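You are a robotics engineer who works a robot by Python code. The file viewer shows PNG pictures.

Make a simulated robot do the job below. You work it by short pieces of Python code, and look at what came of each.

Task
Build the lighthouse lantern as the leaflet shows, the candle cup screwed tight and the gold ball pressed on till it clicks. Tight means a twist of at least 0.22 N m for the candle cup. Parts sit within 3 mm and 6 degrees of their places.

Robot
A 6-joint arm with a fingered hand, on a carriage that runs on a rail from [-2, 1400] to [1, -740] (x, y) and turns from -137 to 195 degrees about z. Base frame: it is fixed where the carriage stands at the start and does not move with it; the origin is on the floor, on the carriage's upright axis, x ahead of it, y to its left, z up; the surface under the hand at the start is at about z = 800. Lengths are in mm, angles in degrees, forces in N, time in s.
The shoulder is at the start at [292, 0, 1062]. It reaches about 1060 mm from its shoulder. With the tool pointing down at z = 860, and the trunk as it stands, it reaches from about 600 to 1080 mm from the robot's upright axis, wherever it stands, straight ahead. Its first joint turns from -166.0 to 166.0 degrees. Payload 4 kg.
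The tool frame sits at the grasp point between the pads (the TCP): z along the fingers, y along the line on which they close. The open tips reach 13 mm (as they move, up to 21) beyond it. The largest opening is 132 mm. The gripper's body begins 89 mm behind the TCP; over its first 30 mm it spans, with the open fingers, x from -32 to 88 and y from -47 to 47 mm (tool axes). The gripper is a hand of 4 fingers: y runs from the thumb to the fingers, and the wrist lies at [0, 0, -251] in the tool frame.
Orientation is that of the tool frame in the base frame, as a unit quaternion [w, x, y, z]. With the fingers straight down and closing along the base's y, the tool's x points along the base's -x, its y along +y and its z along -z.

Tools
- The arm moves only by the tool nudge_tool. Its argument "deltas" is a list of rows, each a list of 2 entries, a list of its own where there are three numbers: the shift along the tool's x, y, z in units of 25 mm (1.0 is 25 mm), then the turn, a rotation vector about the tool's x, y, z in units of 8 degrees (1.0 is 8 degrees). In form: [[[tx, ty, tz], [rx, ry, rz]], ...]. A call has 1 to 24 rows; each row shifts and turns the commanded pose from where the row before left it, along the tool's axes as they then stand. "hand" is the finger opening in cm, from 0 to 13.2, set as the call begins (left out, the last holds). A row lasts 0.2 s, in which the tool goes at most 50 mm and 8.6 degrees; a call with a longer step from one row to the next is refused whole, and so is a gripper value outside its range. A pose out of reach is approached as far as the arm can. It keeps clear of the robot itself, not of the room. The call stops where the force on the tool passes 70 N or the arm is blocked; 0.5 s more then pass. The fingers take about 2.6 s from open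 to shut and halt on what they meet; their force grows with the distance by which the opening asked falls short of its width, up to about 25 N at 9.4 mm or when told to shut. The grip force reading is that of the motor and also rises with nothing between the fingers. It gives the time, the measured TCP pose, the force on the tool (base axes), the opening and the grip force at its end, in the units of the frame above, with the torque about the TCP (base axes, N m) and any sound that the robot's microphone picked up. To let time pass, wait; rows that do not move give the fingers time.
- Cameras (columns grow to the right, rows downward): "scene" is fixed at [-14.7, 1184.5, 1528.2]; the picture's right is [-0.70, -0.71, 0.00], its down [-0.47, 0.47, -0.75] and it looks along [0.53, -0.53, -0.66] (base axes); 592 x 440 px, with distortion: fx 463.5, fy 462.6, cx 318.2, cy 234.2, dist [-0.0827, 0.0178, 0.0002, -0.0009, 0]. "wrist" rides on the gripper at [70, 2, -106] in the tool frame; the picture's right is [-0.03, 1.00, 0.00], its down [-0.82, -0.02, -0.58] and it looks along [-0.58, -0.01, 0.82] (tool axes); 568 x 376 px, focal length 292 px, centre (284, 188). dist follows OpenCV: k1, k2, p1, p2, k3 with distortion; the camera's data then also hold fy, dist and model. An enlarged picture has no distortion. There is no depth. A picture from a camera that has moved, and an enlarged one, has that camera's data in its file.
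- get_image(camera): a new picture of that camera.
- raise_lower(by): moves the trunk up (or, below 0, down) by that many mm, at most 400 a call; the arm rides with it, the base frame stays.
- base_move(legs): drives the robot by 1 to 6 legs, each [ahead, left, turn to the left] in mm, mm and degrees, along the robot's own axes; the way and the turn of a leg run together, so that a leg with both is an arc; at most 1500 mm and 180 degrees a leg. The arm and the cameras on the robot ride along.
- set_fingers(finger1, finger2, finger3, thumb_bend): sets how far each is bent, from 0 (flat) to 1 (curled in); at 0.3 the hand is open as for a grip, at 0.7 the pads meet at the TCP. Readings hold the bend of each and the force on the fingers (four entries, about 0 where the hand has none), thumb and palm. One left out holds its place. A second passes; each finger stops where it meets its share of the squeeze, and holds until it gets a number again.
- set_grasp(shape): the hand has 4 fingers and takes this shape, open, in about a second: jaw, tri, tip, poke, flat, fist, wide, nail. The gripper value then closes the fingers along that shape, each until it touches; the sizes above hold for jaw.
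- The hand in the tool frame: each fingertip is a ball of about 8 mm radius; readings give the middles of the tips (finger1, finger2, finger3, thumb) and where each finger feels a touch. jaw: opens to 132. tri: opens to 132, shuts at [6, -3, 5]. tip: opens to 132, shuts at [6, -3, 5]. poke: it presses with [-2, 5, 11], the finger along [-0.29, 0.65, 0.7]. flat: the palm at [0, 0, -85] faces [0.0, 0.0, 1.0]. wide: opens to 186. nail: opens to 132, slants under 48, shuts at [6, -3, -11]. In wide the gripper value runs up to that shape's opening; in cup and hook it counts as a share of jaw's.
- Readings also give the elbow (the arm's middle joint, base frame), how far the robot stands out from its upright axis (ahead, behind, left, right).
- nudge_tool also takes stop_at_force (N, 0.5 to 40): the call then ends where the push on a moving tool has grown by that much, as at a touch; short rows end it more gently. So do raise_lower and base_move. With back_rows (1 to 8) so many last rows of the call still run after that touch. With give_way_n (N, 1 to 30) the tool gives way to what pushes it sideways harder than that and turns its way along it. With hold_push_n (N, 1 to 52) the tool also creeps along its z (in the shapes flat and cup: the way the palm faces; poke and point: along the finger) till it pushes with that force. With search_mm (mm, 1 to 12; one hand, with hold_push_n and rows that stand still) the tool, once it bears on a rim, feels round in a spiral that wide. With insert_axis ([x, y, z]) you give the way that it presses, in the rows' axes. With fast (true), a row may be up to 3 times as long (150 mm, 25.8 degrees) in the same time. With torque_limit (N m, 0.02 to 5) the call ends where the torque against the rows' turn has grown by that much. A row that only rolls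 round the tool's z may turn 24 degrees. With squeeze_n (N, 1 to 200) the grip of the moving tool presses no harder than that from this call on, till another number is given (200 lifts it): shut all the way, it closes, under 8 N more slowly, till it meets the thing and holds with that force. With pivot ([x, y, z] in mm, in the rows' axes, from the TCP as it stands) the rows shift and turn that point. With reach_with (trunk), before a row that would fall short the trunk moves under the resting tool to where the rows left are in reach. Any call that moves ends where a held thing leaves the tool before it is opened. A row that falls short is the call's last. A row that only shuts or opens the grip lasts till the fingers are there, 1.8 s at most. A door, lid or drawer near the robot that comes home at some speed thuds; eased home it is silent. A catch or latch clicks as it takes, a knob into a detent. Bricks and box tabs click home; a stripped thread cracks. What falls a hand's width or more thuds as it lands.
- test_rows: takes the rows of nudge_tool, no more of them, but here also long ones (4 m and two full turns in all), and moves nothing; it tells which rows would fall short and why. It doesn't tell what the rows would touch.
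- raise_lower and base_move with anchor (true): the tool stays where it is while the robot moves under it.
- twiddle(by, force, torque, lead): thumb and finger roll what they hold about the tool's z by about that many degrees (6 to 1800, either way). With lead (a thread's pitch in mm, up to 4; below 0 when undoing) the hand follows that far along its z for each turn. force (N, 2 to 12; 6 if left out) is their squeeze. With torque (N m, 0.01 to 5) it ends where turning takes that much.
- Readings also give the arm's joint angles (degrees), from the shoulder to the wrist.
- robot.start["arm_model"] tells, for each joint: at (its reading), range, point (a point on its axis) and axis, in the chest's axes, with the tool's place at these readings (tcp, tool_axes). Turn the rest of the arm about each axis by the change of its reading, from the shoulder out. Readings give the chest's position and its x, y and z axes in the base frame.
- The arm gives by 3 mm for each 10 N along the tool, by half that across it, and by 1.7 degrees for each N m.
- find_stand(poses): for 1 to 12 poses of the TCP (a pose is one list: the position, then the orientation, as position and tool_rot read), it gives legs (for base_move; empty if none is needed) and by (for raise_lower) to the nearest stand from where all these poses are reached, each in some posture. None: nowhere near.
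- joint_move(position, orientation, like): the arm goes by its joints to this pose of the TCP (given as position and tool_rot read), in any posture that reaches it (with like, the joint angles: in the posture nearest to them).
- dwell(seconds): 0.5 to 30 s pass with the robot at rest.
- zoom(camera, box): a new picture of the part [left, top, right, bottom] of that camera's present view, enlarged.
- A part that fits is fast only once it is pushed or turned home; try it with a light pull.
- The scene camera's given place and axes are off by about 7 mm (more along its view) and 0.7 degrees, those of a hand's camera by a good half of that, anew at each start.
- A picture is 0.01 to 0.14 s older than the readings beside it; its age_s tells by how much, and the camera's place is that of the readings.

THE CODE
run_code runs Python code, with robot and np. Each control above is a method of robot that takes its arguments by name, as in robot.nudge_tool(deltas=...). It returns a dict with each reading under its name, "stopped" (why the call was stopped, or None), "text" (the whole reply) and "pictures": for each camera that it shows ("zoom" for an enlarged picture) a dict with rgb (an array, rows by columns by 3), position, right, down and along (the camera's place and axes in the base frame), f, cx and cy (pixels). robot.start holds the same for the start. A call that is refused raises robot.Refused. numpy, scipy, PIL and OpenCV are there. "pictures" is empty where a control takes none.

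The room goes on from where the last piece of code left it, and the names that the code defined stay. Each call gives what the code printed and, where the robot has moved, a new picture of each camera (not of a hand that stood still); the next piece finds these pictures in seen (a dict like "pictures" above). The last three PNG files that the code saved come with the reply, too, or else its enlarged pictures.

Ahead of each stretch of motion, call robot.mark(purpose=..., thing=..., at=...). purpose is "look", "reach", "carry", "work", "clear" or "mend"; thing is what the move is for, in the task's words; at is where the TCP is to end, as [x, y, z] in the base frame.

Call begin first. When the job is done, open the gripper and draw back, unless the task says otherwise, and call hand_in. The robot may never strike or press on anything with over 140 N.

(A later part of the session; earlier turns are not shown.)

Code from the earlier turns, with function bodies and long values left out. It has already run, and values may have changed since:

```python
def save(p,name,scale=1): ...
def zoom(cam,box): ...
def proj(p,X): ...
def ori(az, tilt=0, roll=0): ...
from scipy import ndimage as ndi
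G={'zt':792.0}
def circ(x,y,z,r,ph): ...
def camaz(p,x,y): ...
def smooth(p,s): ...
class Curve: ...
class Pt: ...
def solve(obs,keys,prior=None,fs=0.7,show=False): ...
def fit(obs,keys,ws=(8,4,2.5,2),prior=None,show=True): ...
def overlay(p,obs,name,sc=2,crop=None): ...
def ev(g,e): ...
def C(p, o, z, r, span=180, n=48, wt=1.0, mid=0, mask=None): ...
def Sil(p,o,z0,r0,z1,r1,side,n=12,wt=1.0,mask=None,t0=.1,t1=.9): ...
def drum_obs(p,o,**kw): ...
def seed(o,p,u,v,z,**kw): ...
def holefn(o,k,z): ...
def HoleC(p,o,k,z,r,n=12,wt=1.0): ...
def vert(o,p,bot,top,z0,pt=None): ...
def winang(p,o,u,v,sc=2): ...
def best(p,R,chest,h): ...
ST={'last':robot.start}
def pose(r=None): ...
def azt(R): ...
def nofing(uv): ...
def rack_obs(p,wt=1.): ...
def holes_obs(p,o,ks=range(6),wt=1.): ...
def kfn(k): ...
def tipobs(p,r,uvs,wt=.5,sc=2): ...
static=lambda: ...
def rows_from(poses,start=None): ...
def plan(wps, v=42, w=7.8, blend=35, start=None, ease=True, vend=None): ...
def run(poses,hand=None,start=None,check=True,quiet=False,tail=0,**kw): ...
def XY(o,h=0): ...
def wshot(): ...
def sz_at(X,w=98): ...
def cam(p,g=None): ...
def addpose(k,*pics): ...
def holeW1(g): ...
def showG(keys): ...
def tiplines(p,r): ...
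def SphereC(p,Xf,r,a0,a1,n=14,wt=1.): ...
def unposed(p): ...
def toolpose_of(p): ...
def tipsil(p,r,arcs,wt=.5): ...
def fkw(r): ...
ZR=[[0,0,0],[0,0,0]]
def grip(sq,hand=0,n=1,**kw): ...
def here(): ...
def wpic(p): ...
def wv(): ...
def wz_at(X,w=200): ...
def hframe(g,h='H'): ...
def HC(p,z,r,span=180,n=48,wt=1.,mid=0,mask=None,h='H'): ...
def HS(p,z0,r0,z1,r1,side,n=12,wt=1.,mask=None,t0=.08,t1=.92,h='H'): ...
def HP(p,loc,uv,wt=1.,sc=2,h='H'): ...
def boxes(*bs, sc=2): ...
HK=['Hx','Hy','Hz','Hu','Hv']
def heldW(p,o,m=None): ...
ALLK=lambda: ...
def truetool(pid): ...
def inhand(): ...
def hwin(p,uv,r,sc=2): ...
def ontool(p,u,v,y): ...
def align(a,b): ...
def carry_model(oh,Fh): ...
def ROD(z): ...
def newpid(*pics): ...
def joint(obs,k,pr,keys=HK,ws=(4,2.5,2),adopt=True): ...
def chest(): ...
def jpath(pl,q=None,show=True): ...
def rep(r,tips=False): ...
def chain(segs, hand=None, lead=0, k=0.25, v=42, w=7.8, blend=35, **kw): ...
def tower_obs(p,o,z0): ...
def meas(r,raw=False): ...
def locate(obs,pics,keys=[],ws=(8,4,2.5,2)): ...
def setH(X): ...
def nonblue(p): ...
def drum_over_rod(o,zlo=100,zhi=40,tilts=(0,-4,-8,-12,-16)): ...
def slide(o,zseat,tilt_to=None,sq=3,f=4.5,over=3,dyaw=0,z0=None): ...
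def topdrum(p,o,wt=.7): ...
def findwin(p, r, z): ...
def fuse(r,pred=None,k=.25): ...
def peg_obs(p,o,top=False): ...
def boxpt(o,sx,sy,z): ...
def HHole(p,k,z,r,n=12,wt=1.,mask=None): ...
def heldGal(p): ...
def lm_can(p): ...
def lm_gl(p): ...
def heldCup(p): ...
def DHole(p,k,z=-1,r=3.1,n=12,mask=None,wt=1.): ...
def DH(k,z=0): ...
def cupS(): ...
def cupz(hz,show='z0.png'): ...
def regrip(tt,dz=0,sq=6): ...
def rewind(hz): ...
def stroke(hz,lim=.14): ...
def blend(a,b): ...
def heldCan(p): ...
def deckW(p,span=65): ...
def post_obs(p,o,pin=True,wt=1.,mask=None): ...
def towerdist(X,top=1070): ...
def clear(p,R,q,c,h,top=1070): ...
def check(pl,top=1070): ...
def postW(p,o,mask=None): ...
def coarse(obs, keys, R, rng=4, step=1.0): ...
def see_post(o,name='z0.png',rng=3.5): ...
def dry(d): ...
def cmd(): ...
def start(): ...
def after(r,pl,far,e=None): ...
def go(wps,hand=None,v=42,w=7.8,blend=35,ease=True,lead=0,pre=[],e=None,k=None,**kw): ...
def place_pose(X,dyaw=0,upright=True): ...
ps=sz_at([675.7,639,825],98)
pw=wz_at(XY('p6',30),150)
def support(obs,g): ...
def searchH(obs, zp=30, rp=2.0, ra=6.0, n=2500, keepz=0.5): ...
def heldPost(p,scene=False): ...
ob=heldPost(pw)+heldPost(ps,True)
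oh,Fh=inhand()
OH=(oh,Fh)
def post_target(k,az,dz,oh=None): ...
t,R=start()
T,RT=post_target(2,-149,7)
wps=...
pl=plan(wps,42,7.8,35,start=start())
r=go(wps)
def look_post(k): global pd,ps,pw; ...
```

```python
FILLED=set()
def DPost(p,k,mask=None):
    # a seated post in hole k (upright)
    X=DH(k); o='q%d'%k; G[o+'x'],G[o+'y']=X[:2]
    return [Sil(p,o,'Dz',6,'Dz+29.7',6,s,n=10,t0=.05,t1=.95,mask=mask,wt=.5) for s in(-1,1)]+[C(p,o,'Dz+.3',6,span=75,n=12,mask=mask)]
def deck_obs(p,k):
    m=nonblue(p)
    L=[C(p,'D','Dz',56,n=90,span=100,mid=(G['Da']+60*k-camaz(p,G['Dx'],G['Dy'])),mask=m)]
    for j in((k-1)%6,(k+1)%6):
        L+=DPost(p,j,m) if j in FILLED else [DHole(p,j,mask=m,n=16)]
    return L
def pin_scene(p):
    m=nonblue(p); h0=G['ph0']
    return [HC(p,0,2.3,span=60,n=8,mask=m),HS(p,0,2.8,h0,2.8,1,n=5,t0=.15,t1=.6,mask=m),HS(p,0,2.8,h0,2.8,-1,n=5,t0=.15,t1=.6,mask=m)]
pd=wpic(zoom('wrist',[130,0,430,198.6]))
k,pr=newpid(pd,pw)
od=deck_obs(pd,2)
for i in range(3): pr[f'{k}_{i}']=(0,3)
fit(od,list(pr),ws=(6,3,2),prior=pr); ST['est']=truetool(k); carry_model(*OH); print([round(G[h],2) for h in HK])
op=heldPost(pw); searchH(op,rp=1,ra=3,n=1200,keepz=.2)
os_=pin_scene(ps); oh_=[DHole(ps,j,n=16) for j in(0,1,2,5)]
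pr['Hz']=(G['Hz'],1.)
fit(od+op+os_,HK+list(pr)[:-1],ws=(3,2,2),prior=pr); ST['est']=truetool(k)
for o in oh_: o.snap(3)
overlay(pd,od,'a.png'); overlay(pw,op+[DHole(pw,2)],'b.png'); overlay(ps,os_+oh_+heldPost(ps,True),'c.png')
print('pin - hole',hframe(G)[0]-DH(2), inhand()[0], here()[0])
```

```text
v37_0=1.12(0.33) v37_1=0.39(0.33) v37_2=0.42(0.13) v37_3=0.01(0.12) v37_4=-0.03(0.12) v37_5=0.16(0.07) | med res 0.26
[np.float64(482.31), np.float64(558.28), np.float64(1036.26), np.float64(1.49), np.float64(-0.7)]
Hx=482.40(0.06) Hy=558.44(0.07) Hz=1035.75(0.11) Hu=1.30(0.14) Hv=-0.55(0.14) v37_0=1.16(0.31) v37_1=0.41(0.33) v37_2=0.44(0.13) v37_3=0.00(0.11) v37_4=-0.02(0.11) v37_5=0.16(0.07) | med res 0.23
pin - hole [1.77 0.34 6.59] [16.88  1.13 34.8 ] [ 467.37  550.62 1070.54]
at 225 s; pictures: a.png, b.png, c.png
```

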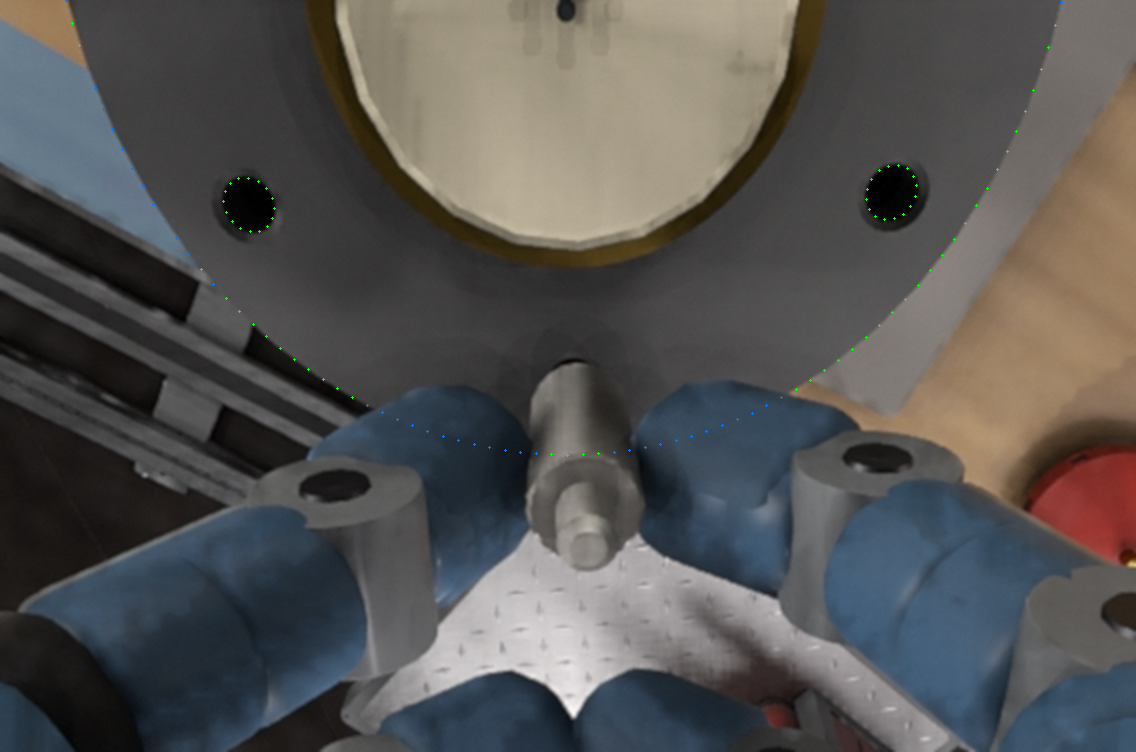

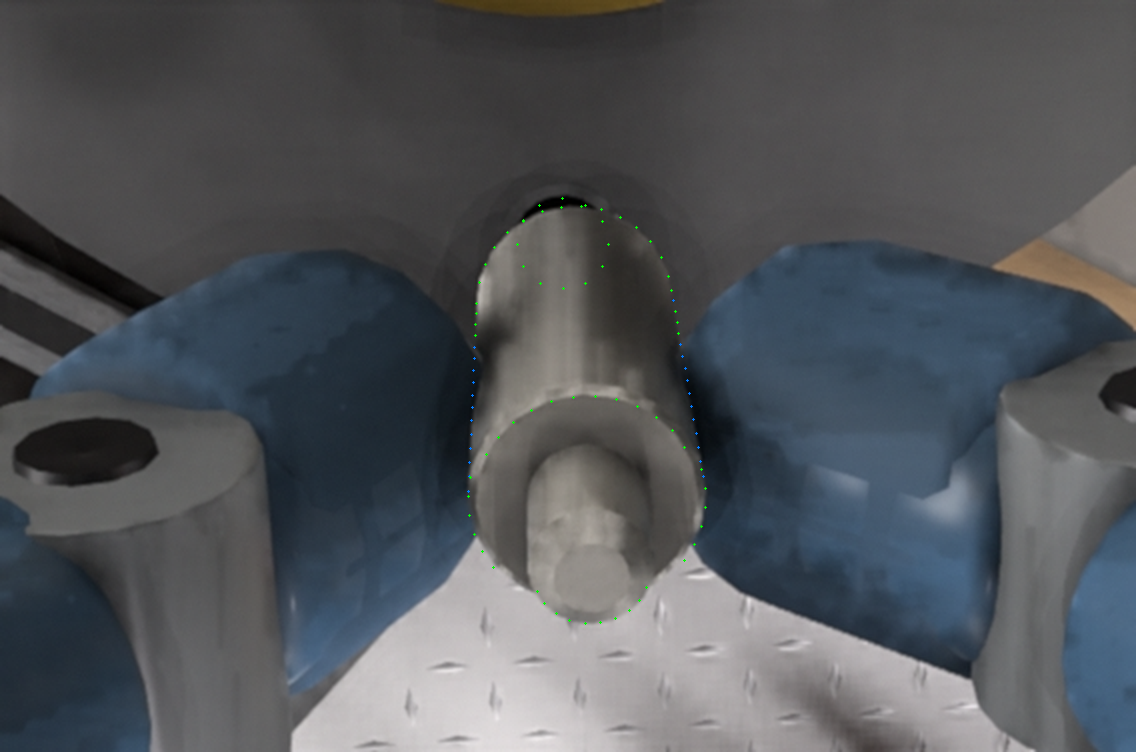

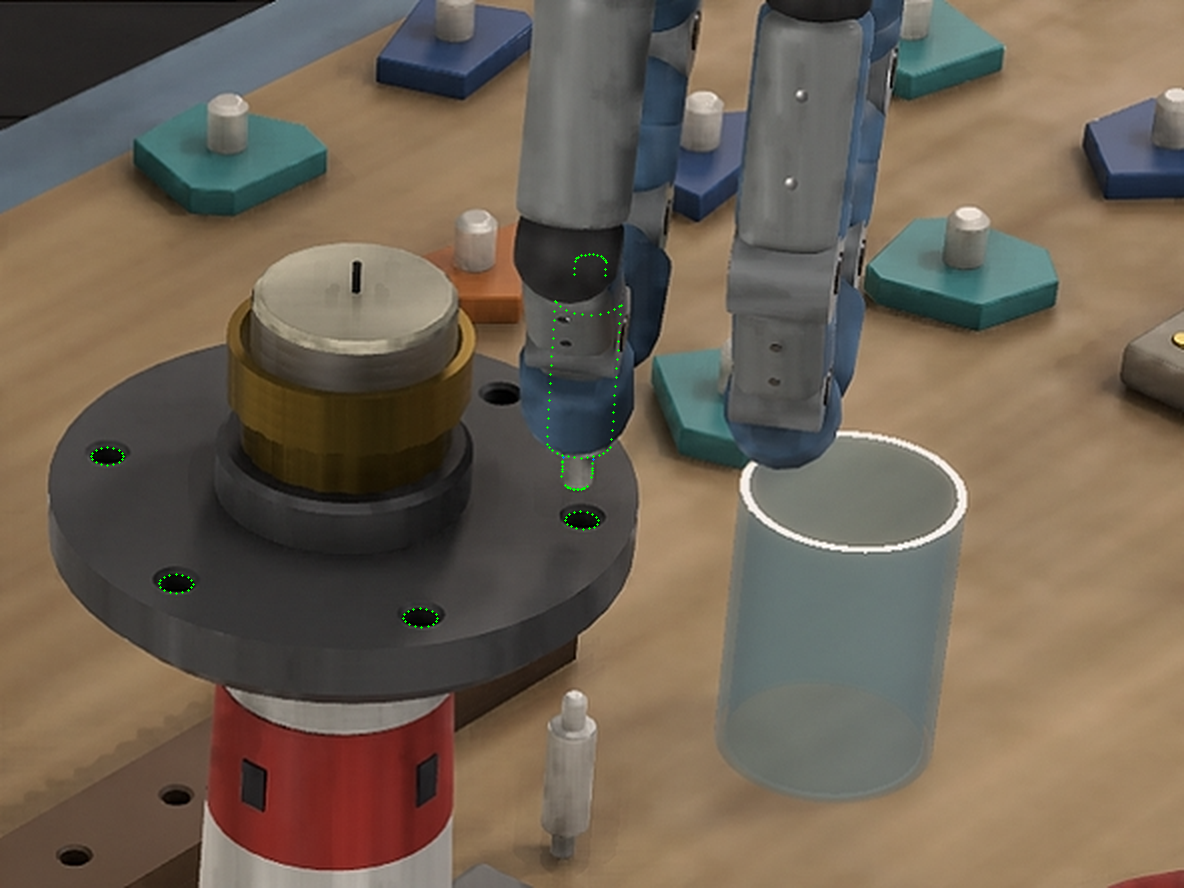

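```python
ST['est']=(ST['est'][0]-np.array([1.16,.41,.44]),ST['cmd'][1])
def insert_post(k,extra=2.,f=3.):
    o,F=hframe(G); t,R=start(); d=DH(k)-o; lean=F[:2,2]*26
    robot.mark(purpose='carry',thing='post',at=list(t+d+[0,0,-8.8]))
    P_=[t+[d[0],d[1],min(0,d[2]+4)],t+[d[0],d[1],d[2]+1],t+d+[0,0,-2],t+d+np.r_[-.5*lean,-5],t+d+np.r_[-lean,-8],t+d+np.r_[-lean,-8.8-extra]]
    pl=[(p,R) for p in P_]; e=t-ST['cmd'][0]
    r=run(pl,start=(t,R),stop_at_force=f); after(r,pl,False,e); print('est',ST['est'][0],'planned seat',t[2]+d[2]-8.8); return r
OH=inhand(); print(OH[0])
r=insert_post(2)
look_post(2); save(pw,'b.png',2); save(ps,'c.png',2)
```

```text
[18.12  1.28 34.35]
t 226.5 p [ 461.1  550.4 1052.2] ori [-148.79   -0.09   -0.33] F [-0.9, 0.1, 2.3] T [0.06, -0.07, 0.01] w 4.1 ff [3.6, 0.0, 0.0, 0.0, 3.9, 0.0] q [ 76.7   3.9 118.8   0.2  57.4  61.3] []
est [ 463.85  550.13 1052.71] planned seat 1054.7131104276605
at 226 s; pictures: scene, wrist, b.png, c.png
```

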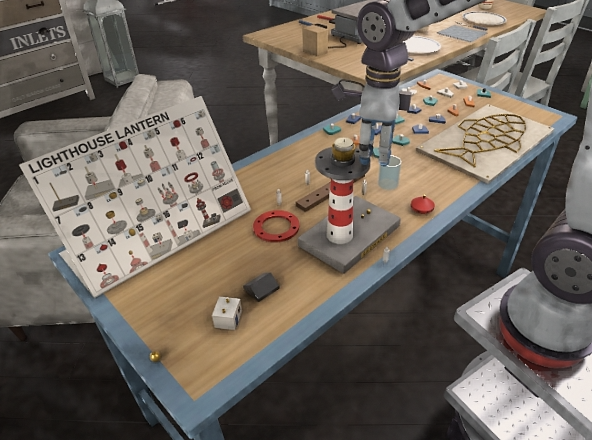

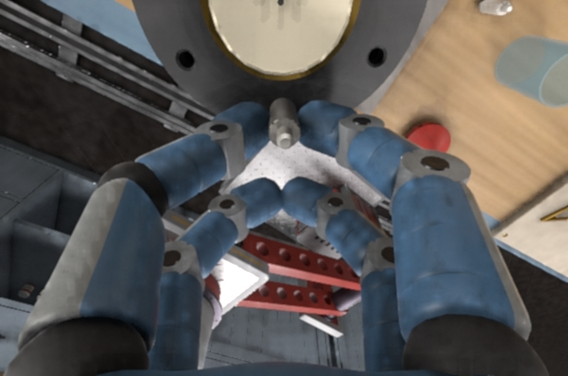

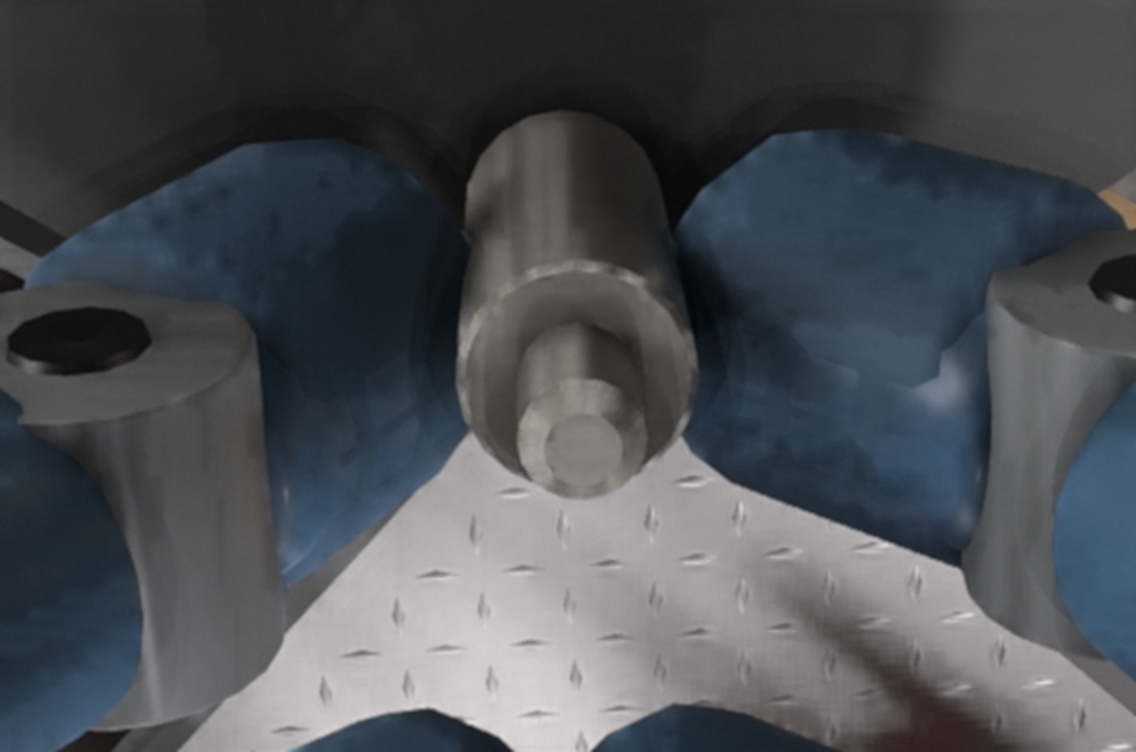

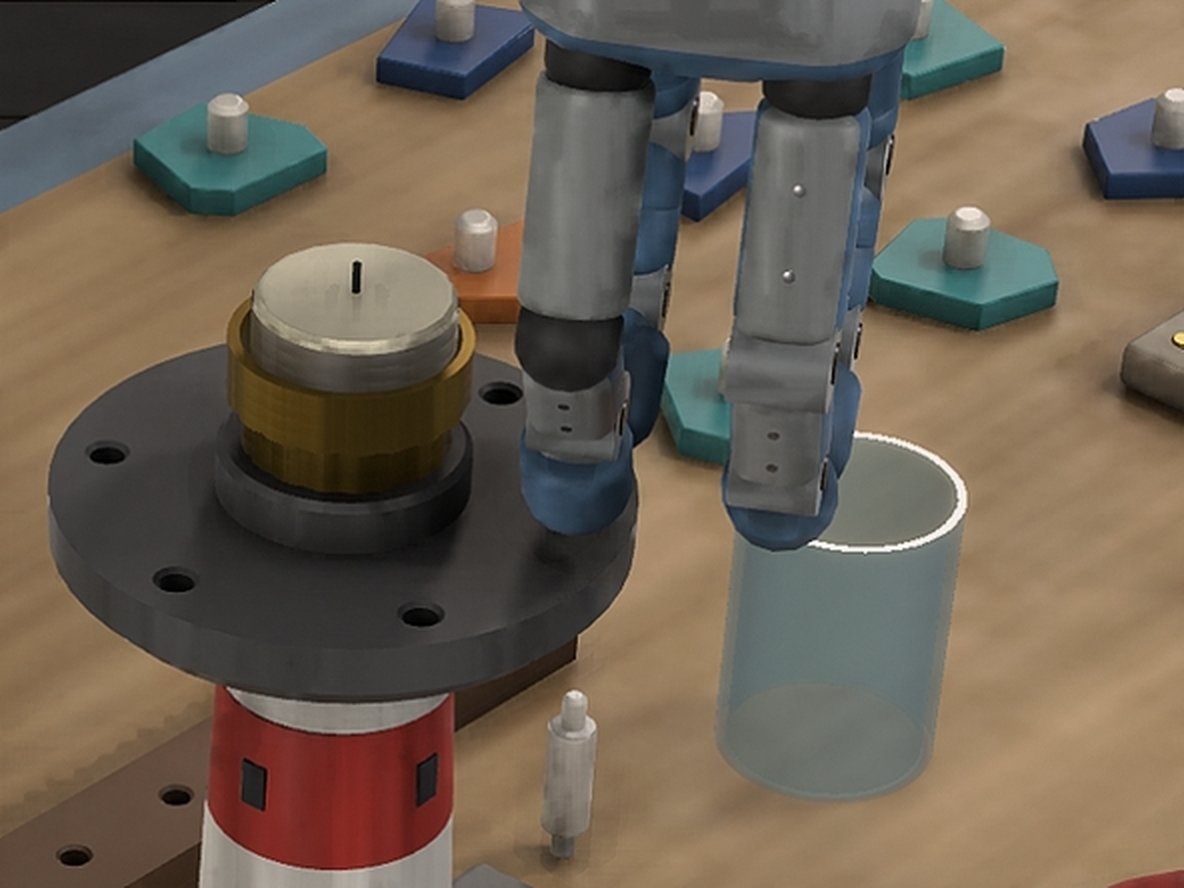

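```python
def measure_post(k,scene=True,name='abc',srch=True):
    global pd,pw,ps
    carry_model(*OH); o,F=hframe(G)
    pw=wz_at(o+25*F[:,2],150); pd=wpic(zoom('wrist',[130,0,430,198.6])); ps=sz_at(DH(k,15),110)
    kk,pr=newpid(pd,pw); od=deck_obs(pd,k); e0=ST['est']
    for i in range(3): pr[f'{kk}_{i}']=(0,3)
    fit(od,list(pr),ws=(8,4,2),prior=pr,show=False); ST['est']=truetool(kk); carry_model(*OH); ST['est']=e0
    op=heldPost(pw)
    if srch: searchH(op,rp=1.5,ra=4,n=1600,keepz=.3)
    os_=(heldPost(ps,True) if scene=='all' else pin_scene(ps)) if scene else []
    ks=list(pr); pr['Hz']=(G['Hz'],1.)
    fit(od+op+os_,HK+ks,ws=(4,3,2,2),prior=pr); ST['est']=truetool(kk)
    if 'a' in name: overlay(pd,od,'a.png',sc=1)
    if 'b' in name: overlay(pw,op+[DHole(pw,k)],'b.png',sc=1)
    if 'c' in name: overlay(ps,os_+[DHole(ps,k)],'c.png')
    print('pin - hole',hframe(G)[0]-DH(k),'in hand',inhand()[0],'est-cmd',here()[0]-ST['cmd'][0])
measure_post(2,scene=False,name='ab')
PIN=np.array([18.2,1.5,5.])
def pick_pose(o,az,dz=0): R=ori(az); return XY(o,30+dz)-R@PIN,R
t,R=start(); T,RT=pick_pose('p1',-209,4)
wps=[(t-R[:,0]*40+[0,0,8],R),(np.array([375,545,1005.]),ori(-175)),(np.array([375,560,900.]),ori(-205)),(T+[0,0,35],RT),(T,RT)]
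pl=plan(wps,42,7.8,35,start=start()); cl=check(pl); print(cl.round(0).T); print(robot.test_rows(deltas=rows_from(pl,start()))['text'])
```

```text
Hx=480.49(0.10) Hy=557.91(0.08) Hz=1020.79(0.36) Hu=4.16(0.17) Hv=0.97(0.15) v38_0=1.04(0.30) v38_1=0.26(0.30) v38_2=0.63(0.11) v38_3=-0.00(0.12) v38_4=-0.03(0.12) v38_5=0.14(0.07) | med res 0.29
pin - hole [-0.13 -0.19 -8.37] in hand [17.2   1.41 32.53] est-cmd [ 4.09 -0.29  1.76]
end [ 74.  21. 142.  -0.  18. 124.   0.] min|J6| 18.0 J5 -0.0 0.0 J7 60.0 124.0 max step [1. 6. 4. 0. 5. 8.] err 0.0 rows 12
   clearance forearm,wrist,hand [30. 31.  4.] at rows [11 10  5]
[[193. 194. 182. 171. 160. 142. 120.  99.  80.  51.  34.  30.]
 [ 95. 100.  91.  85.  80.  69.  56.  49.  47.  35.  31.  31.]
 [ 26.  45.  53.  41.  24.   4.   6.  10.  16.  18.  29.  36.]]
every row is in reach
fingertips at the last pose, as now bent (base frame): [[395.0, 543.0, 831.0], [368.0, 567.0, 832.0], [374.0, 578.0, 832.0], [408.0, 563.0, 831.0]]
at 226 s; pictures: scene, wrist, a.png, b.png
```

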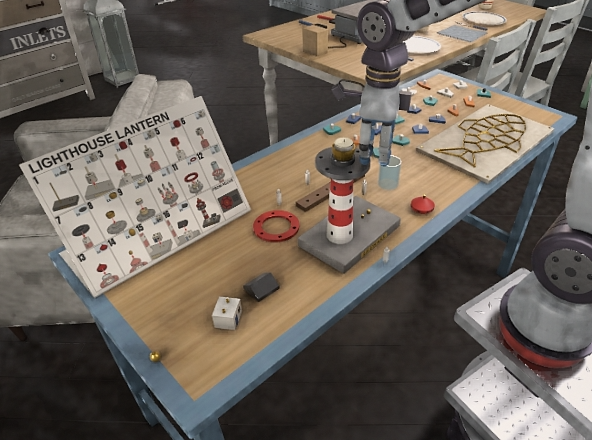

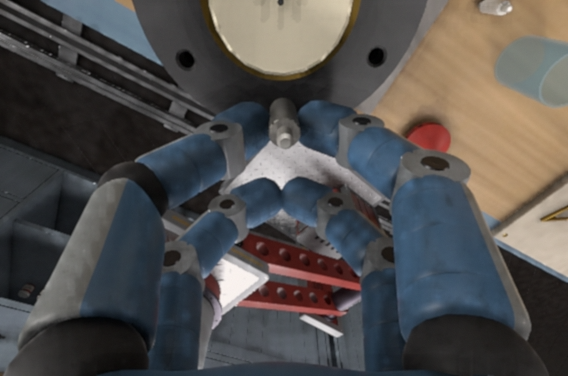

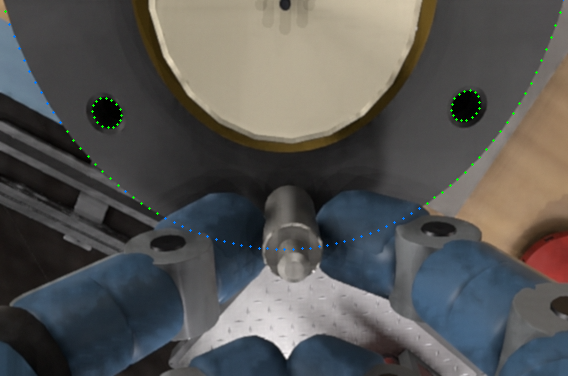

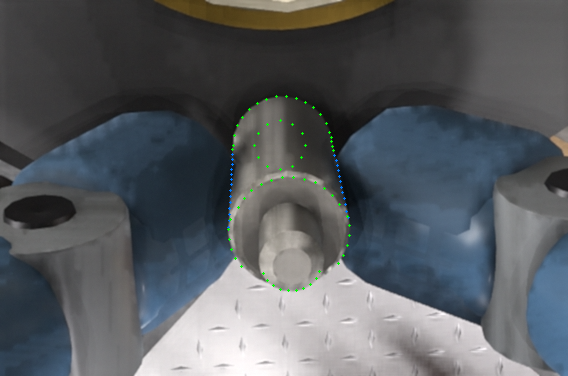

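```python
t,R=start(); T,RT=pick_pose('p1',-222,4)
wps=[(t-R[:,0]*40+[0,0,6],R),(np.array([368,540,1020.]),ori(-190)),(np.array([368,562,905.]),ori(-220)),(T+[-4,0,35],RT),(T,RT)]
pl=plan(wps,42,7.8,35,start=start()); cl=check(pl); print(cl.round(0).T); print(robot.test_rows(deltas=rows_from(pl,start()))['text']); print(T,[p.round(0) for p,_ in pl])
```

```text
end [ 73.  21. 141.  -0.  18. 138.   0.] min|J6| 18.0 J5 -0.0 0.0 J7 60.0 138.0 max step [1. 6. 3. 0. 6. 8.] err 0.0 rows 14
   clearance forearm,wrist,hand [27. 28. 20.] at rows [13 13 11]
[[192. 196. 191. 187. 183. 180. 174. 155. 131. 107.  85.  52.  33.  27.]
 [ 95. 101.  98.  96.  96.  96.  94.  81.  65.  56.  53.  36.  30.  28.]
 [ 26.  43.  46.  49.  52.  46.  38.  26.  28.  35.  37.  20.  26.  36.]]
every row is in reach
fingertips at the last pose, as now bent (base frame): [[393.0, 545.0, 831.0], [372.0, 575.0, 832.0], [380.0, 584.0, 832.0], [410.0, 562.0, 831.0]]
[393.59 566.61 837.83] [array([ 448.,  540., 1056.]), array([ 425.,  531., 1056.]), array([ 414.,  532., 1049.]), array([ 403.,  534., 1042.]), array([ 392.,  536., 1035.]), array([ 380.,  538., 1028.]), array([ 371.,  540., 1017.]), array([368., 545., 995.]), array([368., 550., 966.]), array([368., 556., 938.]), array([369., 561., 910.]), array([385., 566., 878.]), array([392., 567., 852.]), array([394., 567., 838.])]
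at 226 s; pictures: scene, wrist
```

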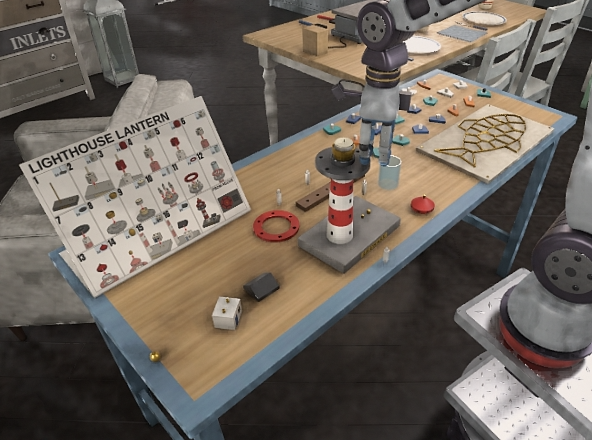

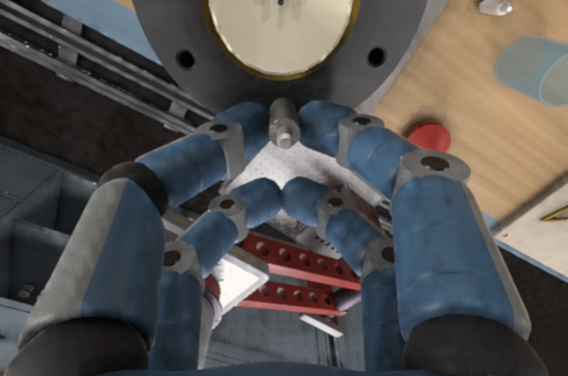

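```python
robot.mark(purpose='clear',thing='post',at=list(wps[0][0]))
def release_then(wps,hand,nxt,lead=2,**kw):
    # open on the spot, then go on in one flowing path
    r=robot.nudge_tool(deltas=[ZR],hand=hand/10); ST['last']=r; print('opened',r['width'],r['t'])
    robot.mark(**nxt); return go(wps,**kw)
r=release_then(wps,34,dict(purpose='reach',thing='post',at=list(pick_pose('p1',-222)[0])))
FILLED.add(2)
d=see_post('p1','a.png'); save(sz_at(DH(2,15),110),'c.png',1); print(r['fingertips'])
```

```text
opened 31.3 228.0
t 231.3 p [392.  567.7 837.8] ori [138.42   0.17   0.19] F [0.5, -0.4, -0.1] T [0.02, 0.01, 0.01] w 31.3 ff [0.0, 0.1, 0.0, 0.1, 0.1, 0.1] q [ 73.2  20.8 141.5   0.2  17.9 137.6] []
  est [393.17 566.72 837.57] [138.02  -0.     0.02] reading-cmd [0.33 0.48 1.03]
post from pinch (tool axes) [-3.04  0.65  3.33] shift [3.12, -1.59, -0.4]
[[18.4, 24.4, 5.3], [-17.7, 24.5, 6.2], [-18.2, -24.8, 5.5], [18.7, -24.0, 6.1]]
at 231 s; pictures: scene, wrist, a.png, c.png
```

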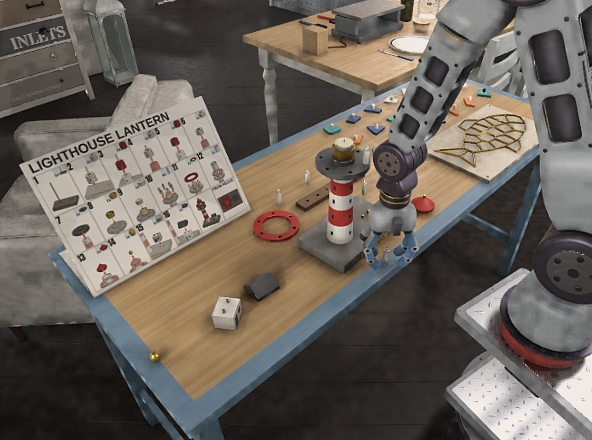

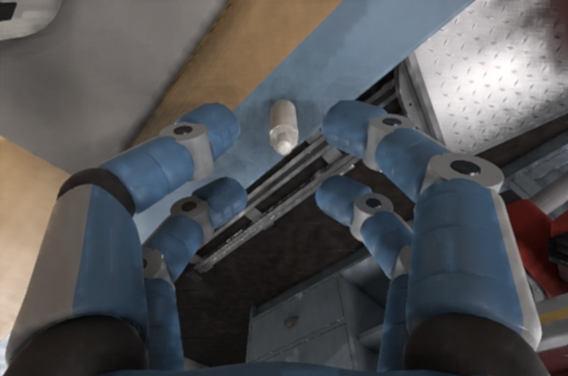

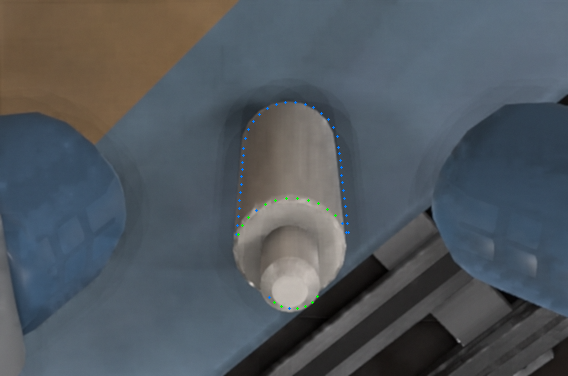

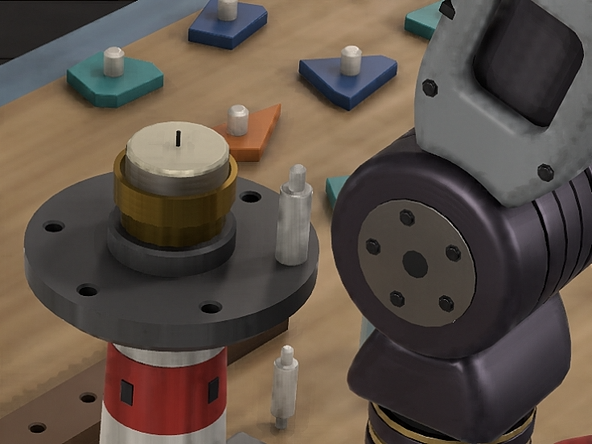

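```python
def postW2(p,o,mask=None):
    kw=dict(mask=mask)
    return [Sil(p,o,'zt+ph0','pr','zt+ph1','pr',s,n=14,t0=.05,t1=.95,**kw) for s in(-1,1)]+[C(p,o,'zt+ph0','pr',span=75,n=14,**kw),C(p,o,'zt+ph-1.3','pp',span=70,mid=180,n=10,**kw),C(p,o,'zt+ph1-.2',5.7,span=60,n=12,wt=.5,**kw)]+[C(p,o,'zt+ph1-.4',6,span=25,mid=s*100,n=6,**kw) for s in(-1,1)]
def see_post(o,name='a.png',rng=3.5,zs=.6):
    pw=wz_at(XY(o,30),150); ob=postW2(pw,o); k,pr=newpid(pw)
    coarse(ob,[k+'_0',k+'_1'],None,rng,.5)
    for i in(0,1): pr[f'{k}_{i}']=(0,4)
    pr[k+'_2']=(0,zs)
    fit(ob,list(pr),ws=(5,3,2),prior=pr,show=True); ST['est']=truetool(k); t,R=here()
    d=R.T@(XY(o,30)-t)-PIN; print('post from pinch (tool axes)',d); overlay(pw,ob,name,sc=2); return d
d=see_post('p1'); save(sz_at(XY('p1',30),98),'c.png',2)
```

```text
v40_0=1.29(0.30) v40_1=-1.35(0.29) v40_2=-0.10(0.19) v40_3=0.41(0.11) v40_4=0.62(0.11) v40_5=0.00(0.12) | med res 0.29
post from pinch (tool axes) [-3.42  0.29  3.95]
at 231 s; pictures: a.png, c.png
```

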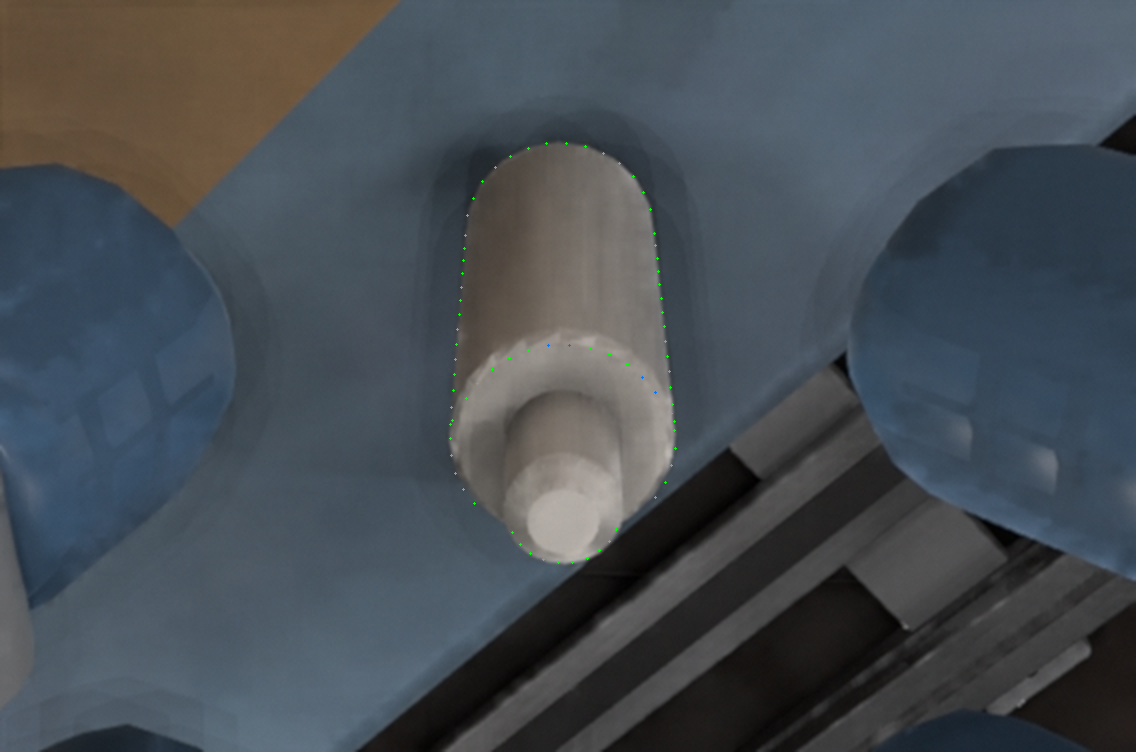

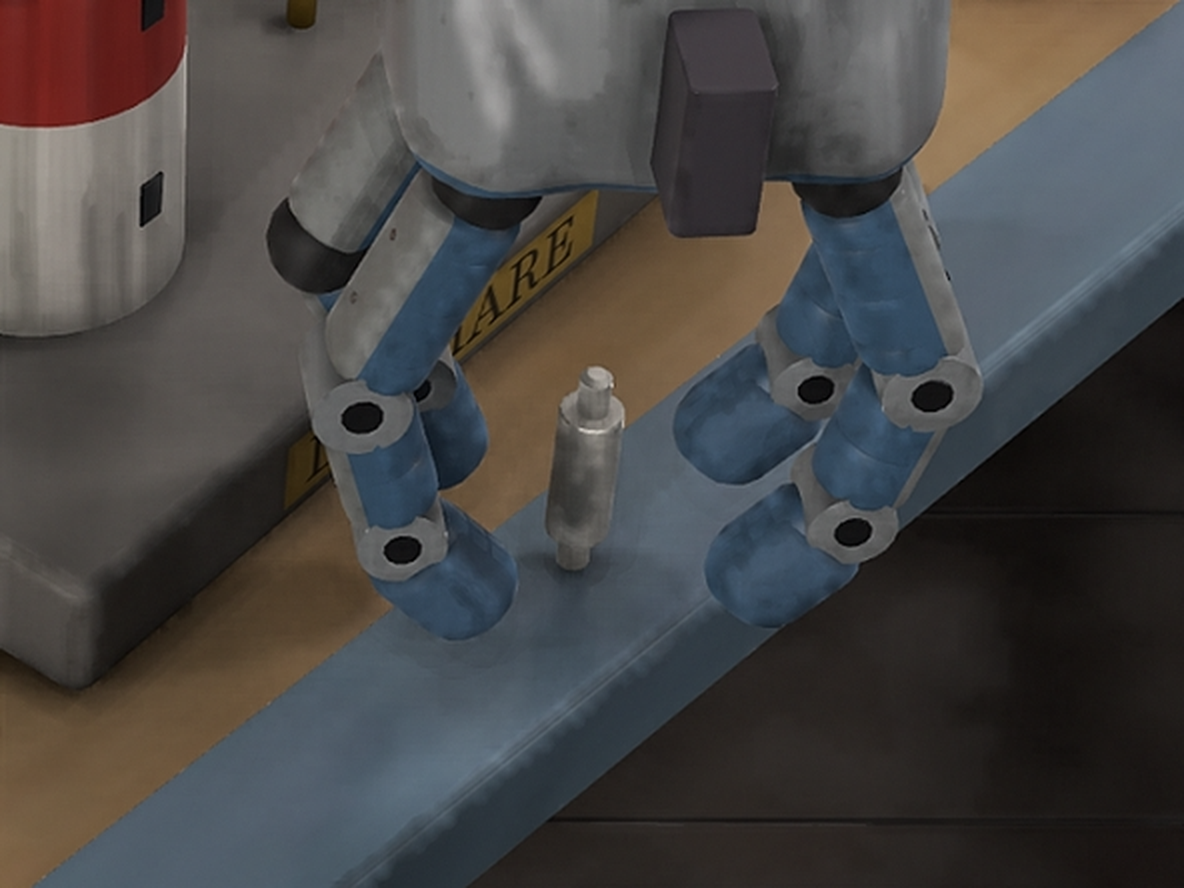

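```python
def centre_on(o,d,hand=21):
    t,R=start(); go([(t+here()[1]@d,R)],hand=hand,v=3.,ease=False); return see_post(o)
d=centre_on('p1',d)
```

```text
t 232.2 p [387.5 569.  833.1] ori [138.42   0.17   0.19] F [0.0, 0.0, 0.6] T [0.0, -0.02, 0.03] w 19.2 ff [0.1, 0.0, 0.0, 0.1, 0.0, 0.1] q [ 72.9  21.2 142.1   0.2  16.9 137.9] []
  est [393.64 566.57 834.06] [138.02  -0.     0.  ] reading-cmd [-1.68 -0.13  0.1 ]
v41_0=1.05(0.27) v41_1=-1.50(0.27) v41_2=-0.30(0.18) v41_3=0.47(0.10) v41_4=0.76(0.10) v41_5=0.00(0.12) | med res 0.26
post from pinch (tool axes) [-0.14 -0.71  0.73]
at 232 s; pictures: scene, wrist, a.png
```

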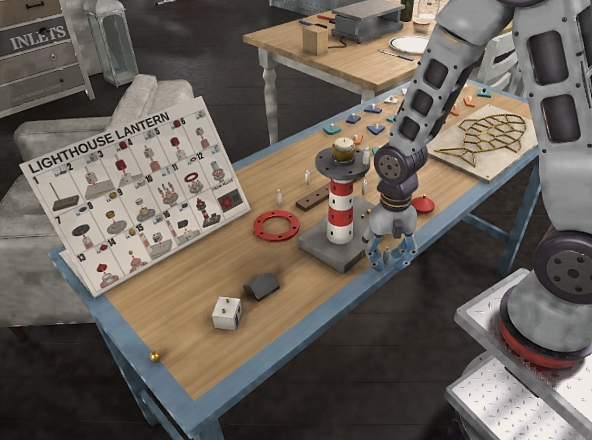

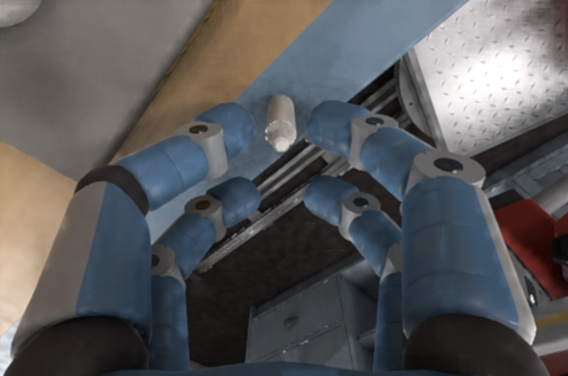

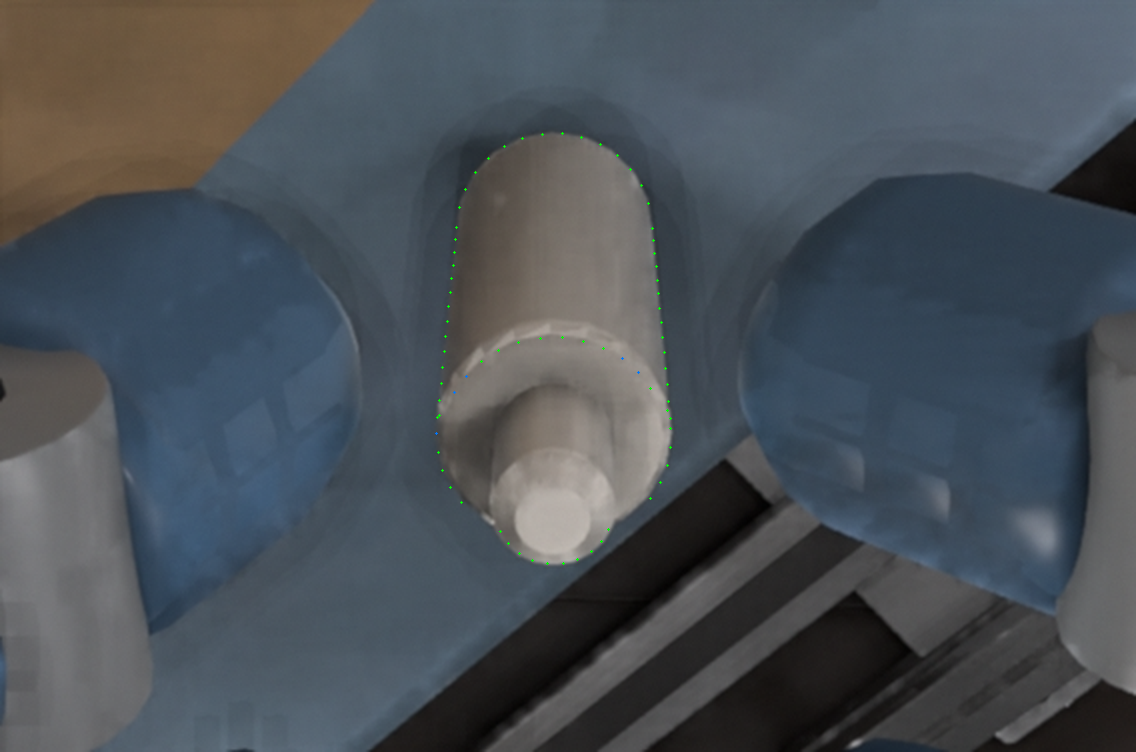

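```python
def pinch_post(o,scene=True):
    global OH,pw,ps
    r=grip(4); ST['cmd']=cmd(); ST['est']=(ST['est'][0],ST['cmd'][1])
    pw=wz_at(XY(o,30),150); setH([G[o+'x'],G[o+'y'],G['zt']]); ob=heldPost(pw)
    for c in ob: c.mask=None
    searchH(ob,rp=2.5,ra=6,keepz=.1); fit(ob,HK,ws=(3,2,2),prior={'Hz':(G['zt'],.3)})
    overlay(pw,ob,'a.png',sc=1); OH=inhand(); print('in hand',OH[0],OH[1][:,2]); return r
r=pinch_post('p1')
t,R=start(); T,RT=post_target(1,-209,6)
wps=[(t+[-3,0,32],R),(np.array([370,565,915.]),R),(np.array([372,585,1020.]),ori(-216)),(np.array([430,606,1085.]),RT),(T+[0,0,14],RT),(T,RT)]
pl=plan(wps,42,7.8,35,start=start()); cl=check(pl); print(cl.round(0).T);print(T,[p.round(0) for p,_ in pl])
```

```text
t 233.4 p [387.5 569.  833.1] ori [138.42   0.17   0.19] F [0.8, 0.2, -0.5] T [0.04, -0.01, 0.0] w 3.1 ff [4.4, 0.0, 0.1, 0.0, 4.4, 0.1] q [ 72.9  21.2 142.1   0.2  16.9 137.9] ['mean force: [0.04, -0.2, 0.39]']
  tips [[18.4, 12.4, 6.0], [-17.7, 7.1, 3.4], [-18.0, -5.9, 5.3], [19.3, -11.1, 5.8]] touch [[19.4, 5.9, 6.2], None, None, [20.1, -6.4, 6.0]]
Hx=400.85(0.09) Hy=558.22(0.09) Hz=799.31(0.32) Hu=9.27(0.15) Hv=-7.74(0.14) | med res 0.54
in hand [10.79  0.67 35.53] [ 0.21 -0.01 -0.98]
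end [ 69.   5. 114.   0.  61. 130.   0.] min|J6| 21.0 J5 -0.0 0.0 J7 130.0 138.0 max step [1. 7. 6. 0. 7. 2.] err 0.0 rows 10
   clearance forearm,wrist,hand [35. 30. 22.] at rows [0 0 9]
[[ 35.  65.  97. 128. 160. 185. 206. 220. 217. 205.]
 [ 30.  42.  51.  60.  80.  96. 111. 122. 119. 107.]
 [ 24.  25.  35.  31.  32.  30.  25.  35.  33.  22.]]
[ 470.72  609.91 1070.69] [array([391., 566., 854.]), array([380., 565., 892.]), array([371., 568., 929.]), array([371., 575., 967.]), array([ 374.,  582., 1005.]), array([ 388.,  591., 1038.]), array([ 413.,  600., 1066.]), array([ 444.,  607., 1084.]), array([ 469.,  610., 1083.]), array([ 471.,  610., 1071.])]
at 233 s; pictures: scene, wrist, a.png
```

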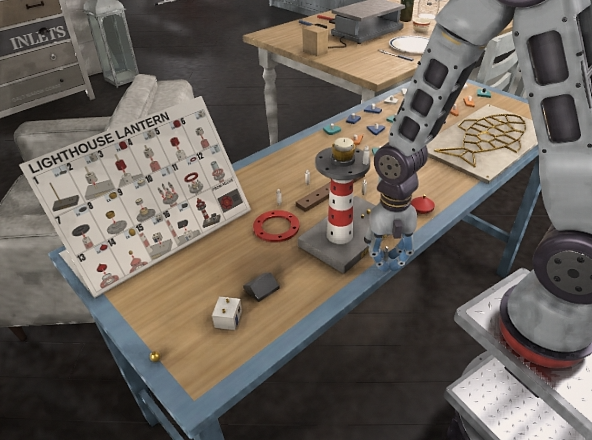

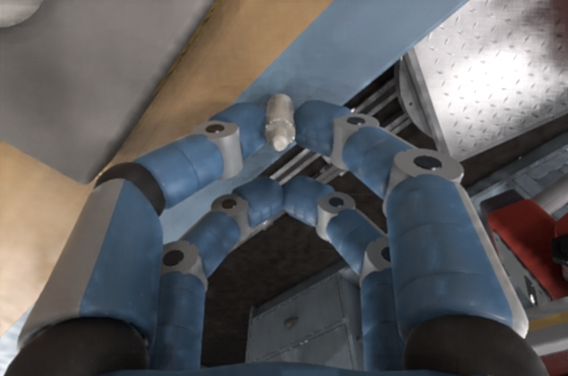

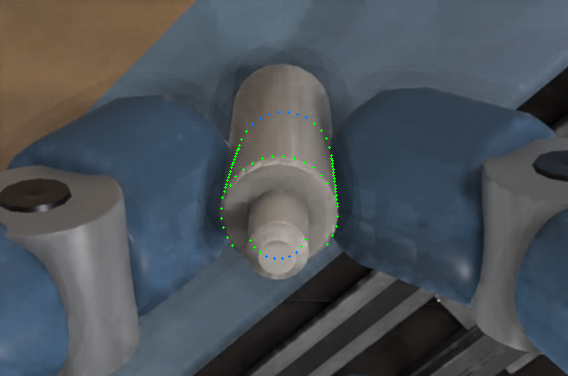

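```python
def fit_picked(o,scene=True):
    global OH,pw,ps
    pw=wz_at(XY(o,30),150); setH([G[o+'x'],G[o+'y'],G['zt']]); ob=heldPost(pw)
    for c in ob: c.mask=None
    searchH(ob,zp=5,rp=1.,ra=4,keepz=.1,n=1500); fit(ob,HK,ws=(3,2,2),prior={'Hz':(G['zt'],.3)})
    overlay(pw,ob,'a.png',sc=1); OH=inhand(); print('in hand',OH[0],OH[1][:,2])
    ps=sz_at(XY(o,30),70); overlay(ps,heldPost(ps,True),'b.png',sc=1)
fit_picked('p1')
t,R=start(); T,RT=post_target(1,-209,6)
wps=[(t+[-3,0,32],R),(np.array([370,565,915.]),R),(np.array([372,585,1020.]),ori(-216)),(np.array([425,615,1088.]),RT),(T+[0,0,16],RT),(T,RT)]
pl=plan(wps,42,7.8,35,start=start()); cl=check(pl); print(T,[p.round(0) for p,_ in pl])
```

```text
Hx=407.09(0.05) Hy=552.84(0.05) Hz=798.94(0.19) Hu=-0.60(0.09) Hv=0.90(0.09) | med res 0.37
in hand [19.02  0.5  35.89] [-0.02 -0.   -1.  ]
end [ 68.   4. 115.  -0.  60. 130.   0.] min|J6| 21.0 J5 -0.0 0.0 J7 130.0 138.0 max step [1. 7. 6. 0. 7. 2.] err 0.0 rows 10
   clearance forearm,wrist,hand [35. 30. 24.] at rows [0 0 0]
[ 463.44  613.75 1071.06] [array([391., 566., 854.]), array([380., 565., 892.]), array([371., 568., 929.]), array([371., 575., 968.]), array([ 374.,  583., 1006.]), array([ 387.,  593., 1039.]), array([ 410.,  606., 1068.]), array([ 438.,  614., 1087.]), array([ 462.,  614., 1084.]), array([ 463.,  614., 1071.])]
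at 233 s; pictures: a.png, b.png
```

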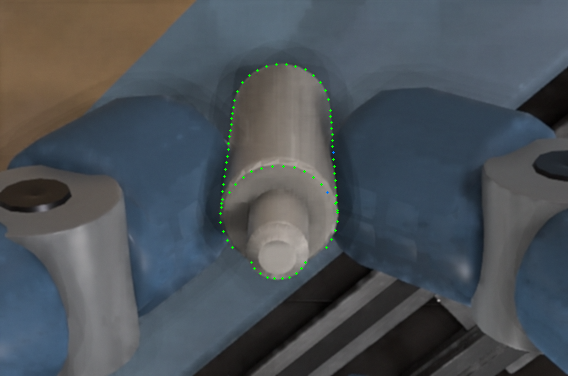

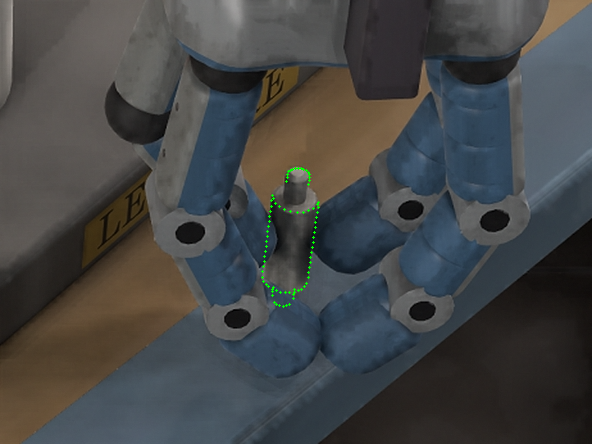

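```python
robot.mark(purpose='carry',thing='post',at=list(post_target(1,-209,-8.8)[0]))
r=go(wps,e=np.array([2.,-.4,.9])); measure_post(1)
```

```text
t 235.8 p [ 462.1  613.8 1068.9] ori [151.04  -0.03   0.11] F [0.1, -0.1, 0.2] T [-0.04, -0.01, 0.0] w 3.2 ff [5.0, 0.0, 0.0, 0.0, 5.0, 0.0] q [ 67.7   4.  115.9  -0.2  60.2 130.6] []
  est [ 463.31  613.93 1070.72] [151.01   0.01   0.01] reading-cmd [ 0.79 -0.53 -0.92]
Hx=483.38(0.11) Hy=602.93(0.08) Hz=1034.44(0.38) Hu=-2.41(0.25) Hv=-1.55(0.18) v42_0=1.81(0.56) v42_1=-1.90(0.42) v42_2=-1.16(0.15) v42_3=-0.09(0.15) v42_4=-0.16(0.21) v42_5=-0.14(0.09) | med res 0.29
pin - hole [ 3.56 -1.16  5.27] in hand [19.95 -0.78 34.97] est-cmd [ 4.19 -2.31 -0.48]
at 236 s; pictures: scene, wrist, a.png, b.png, c.png
```

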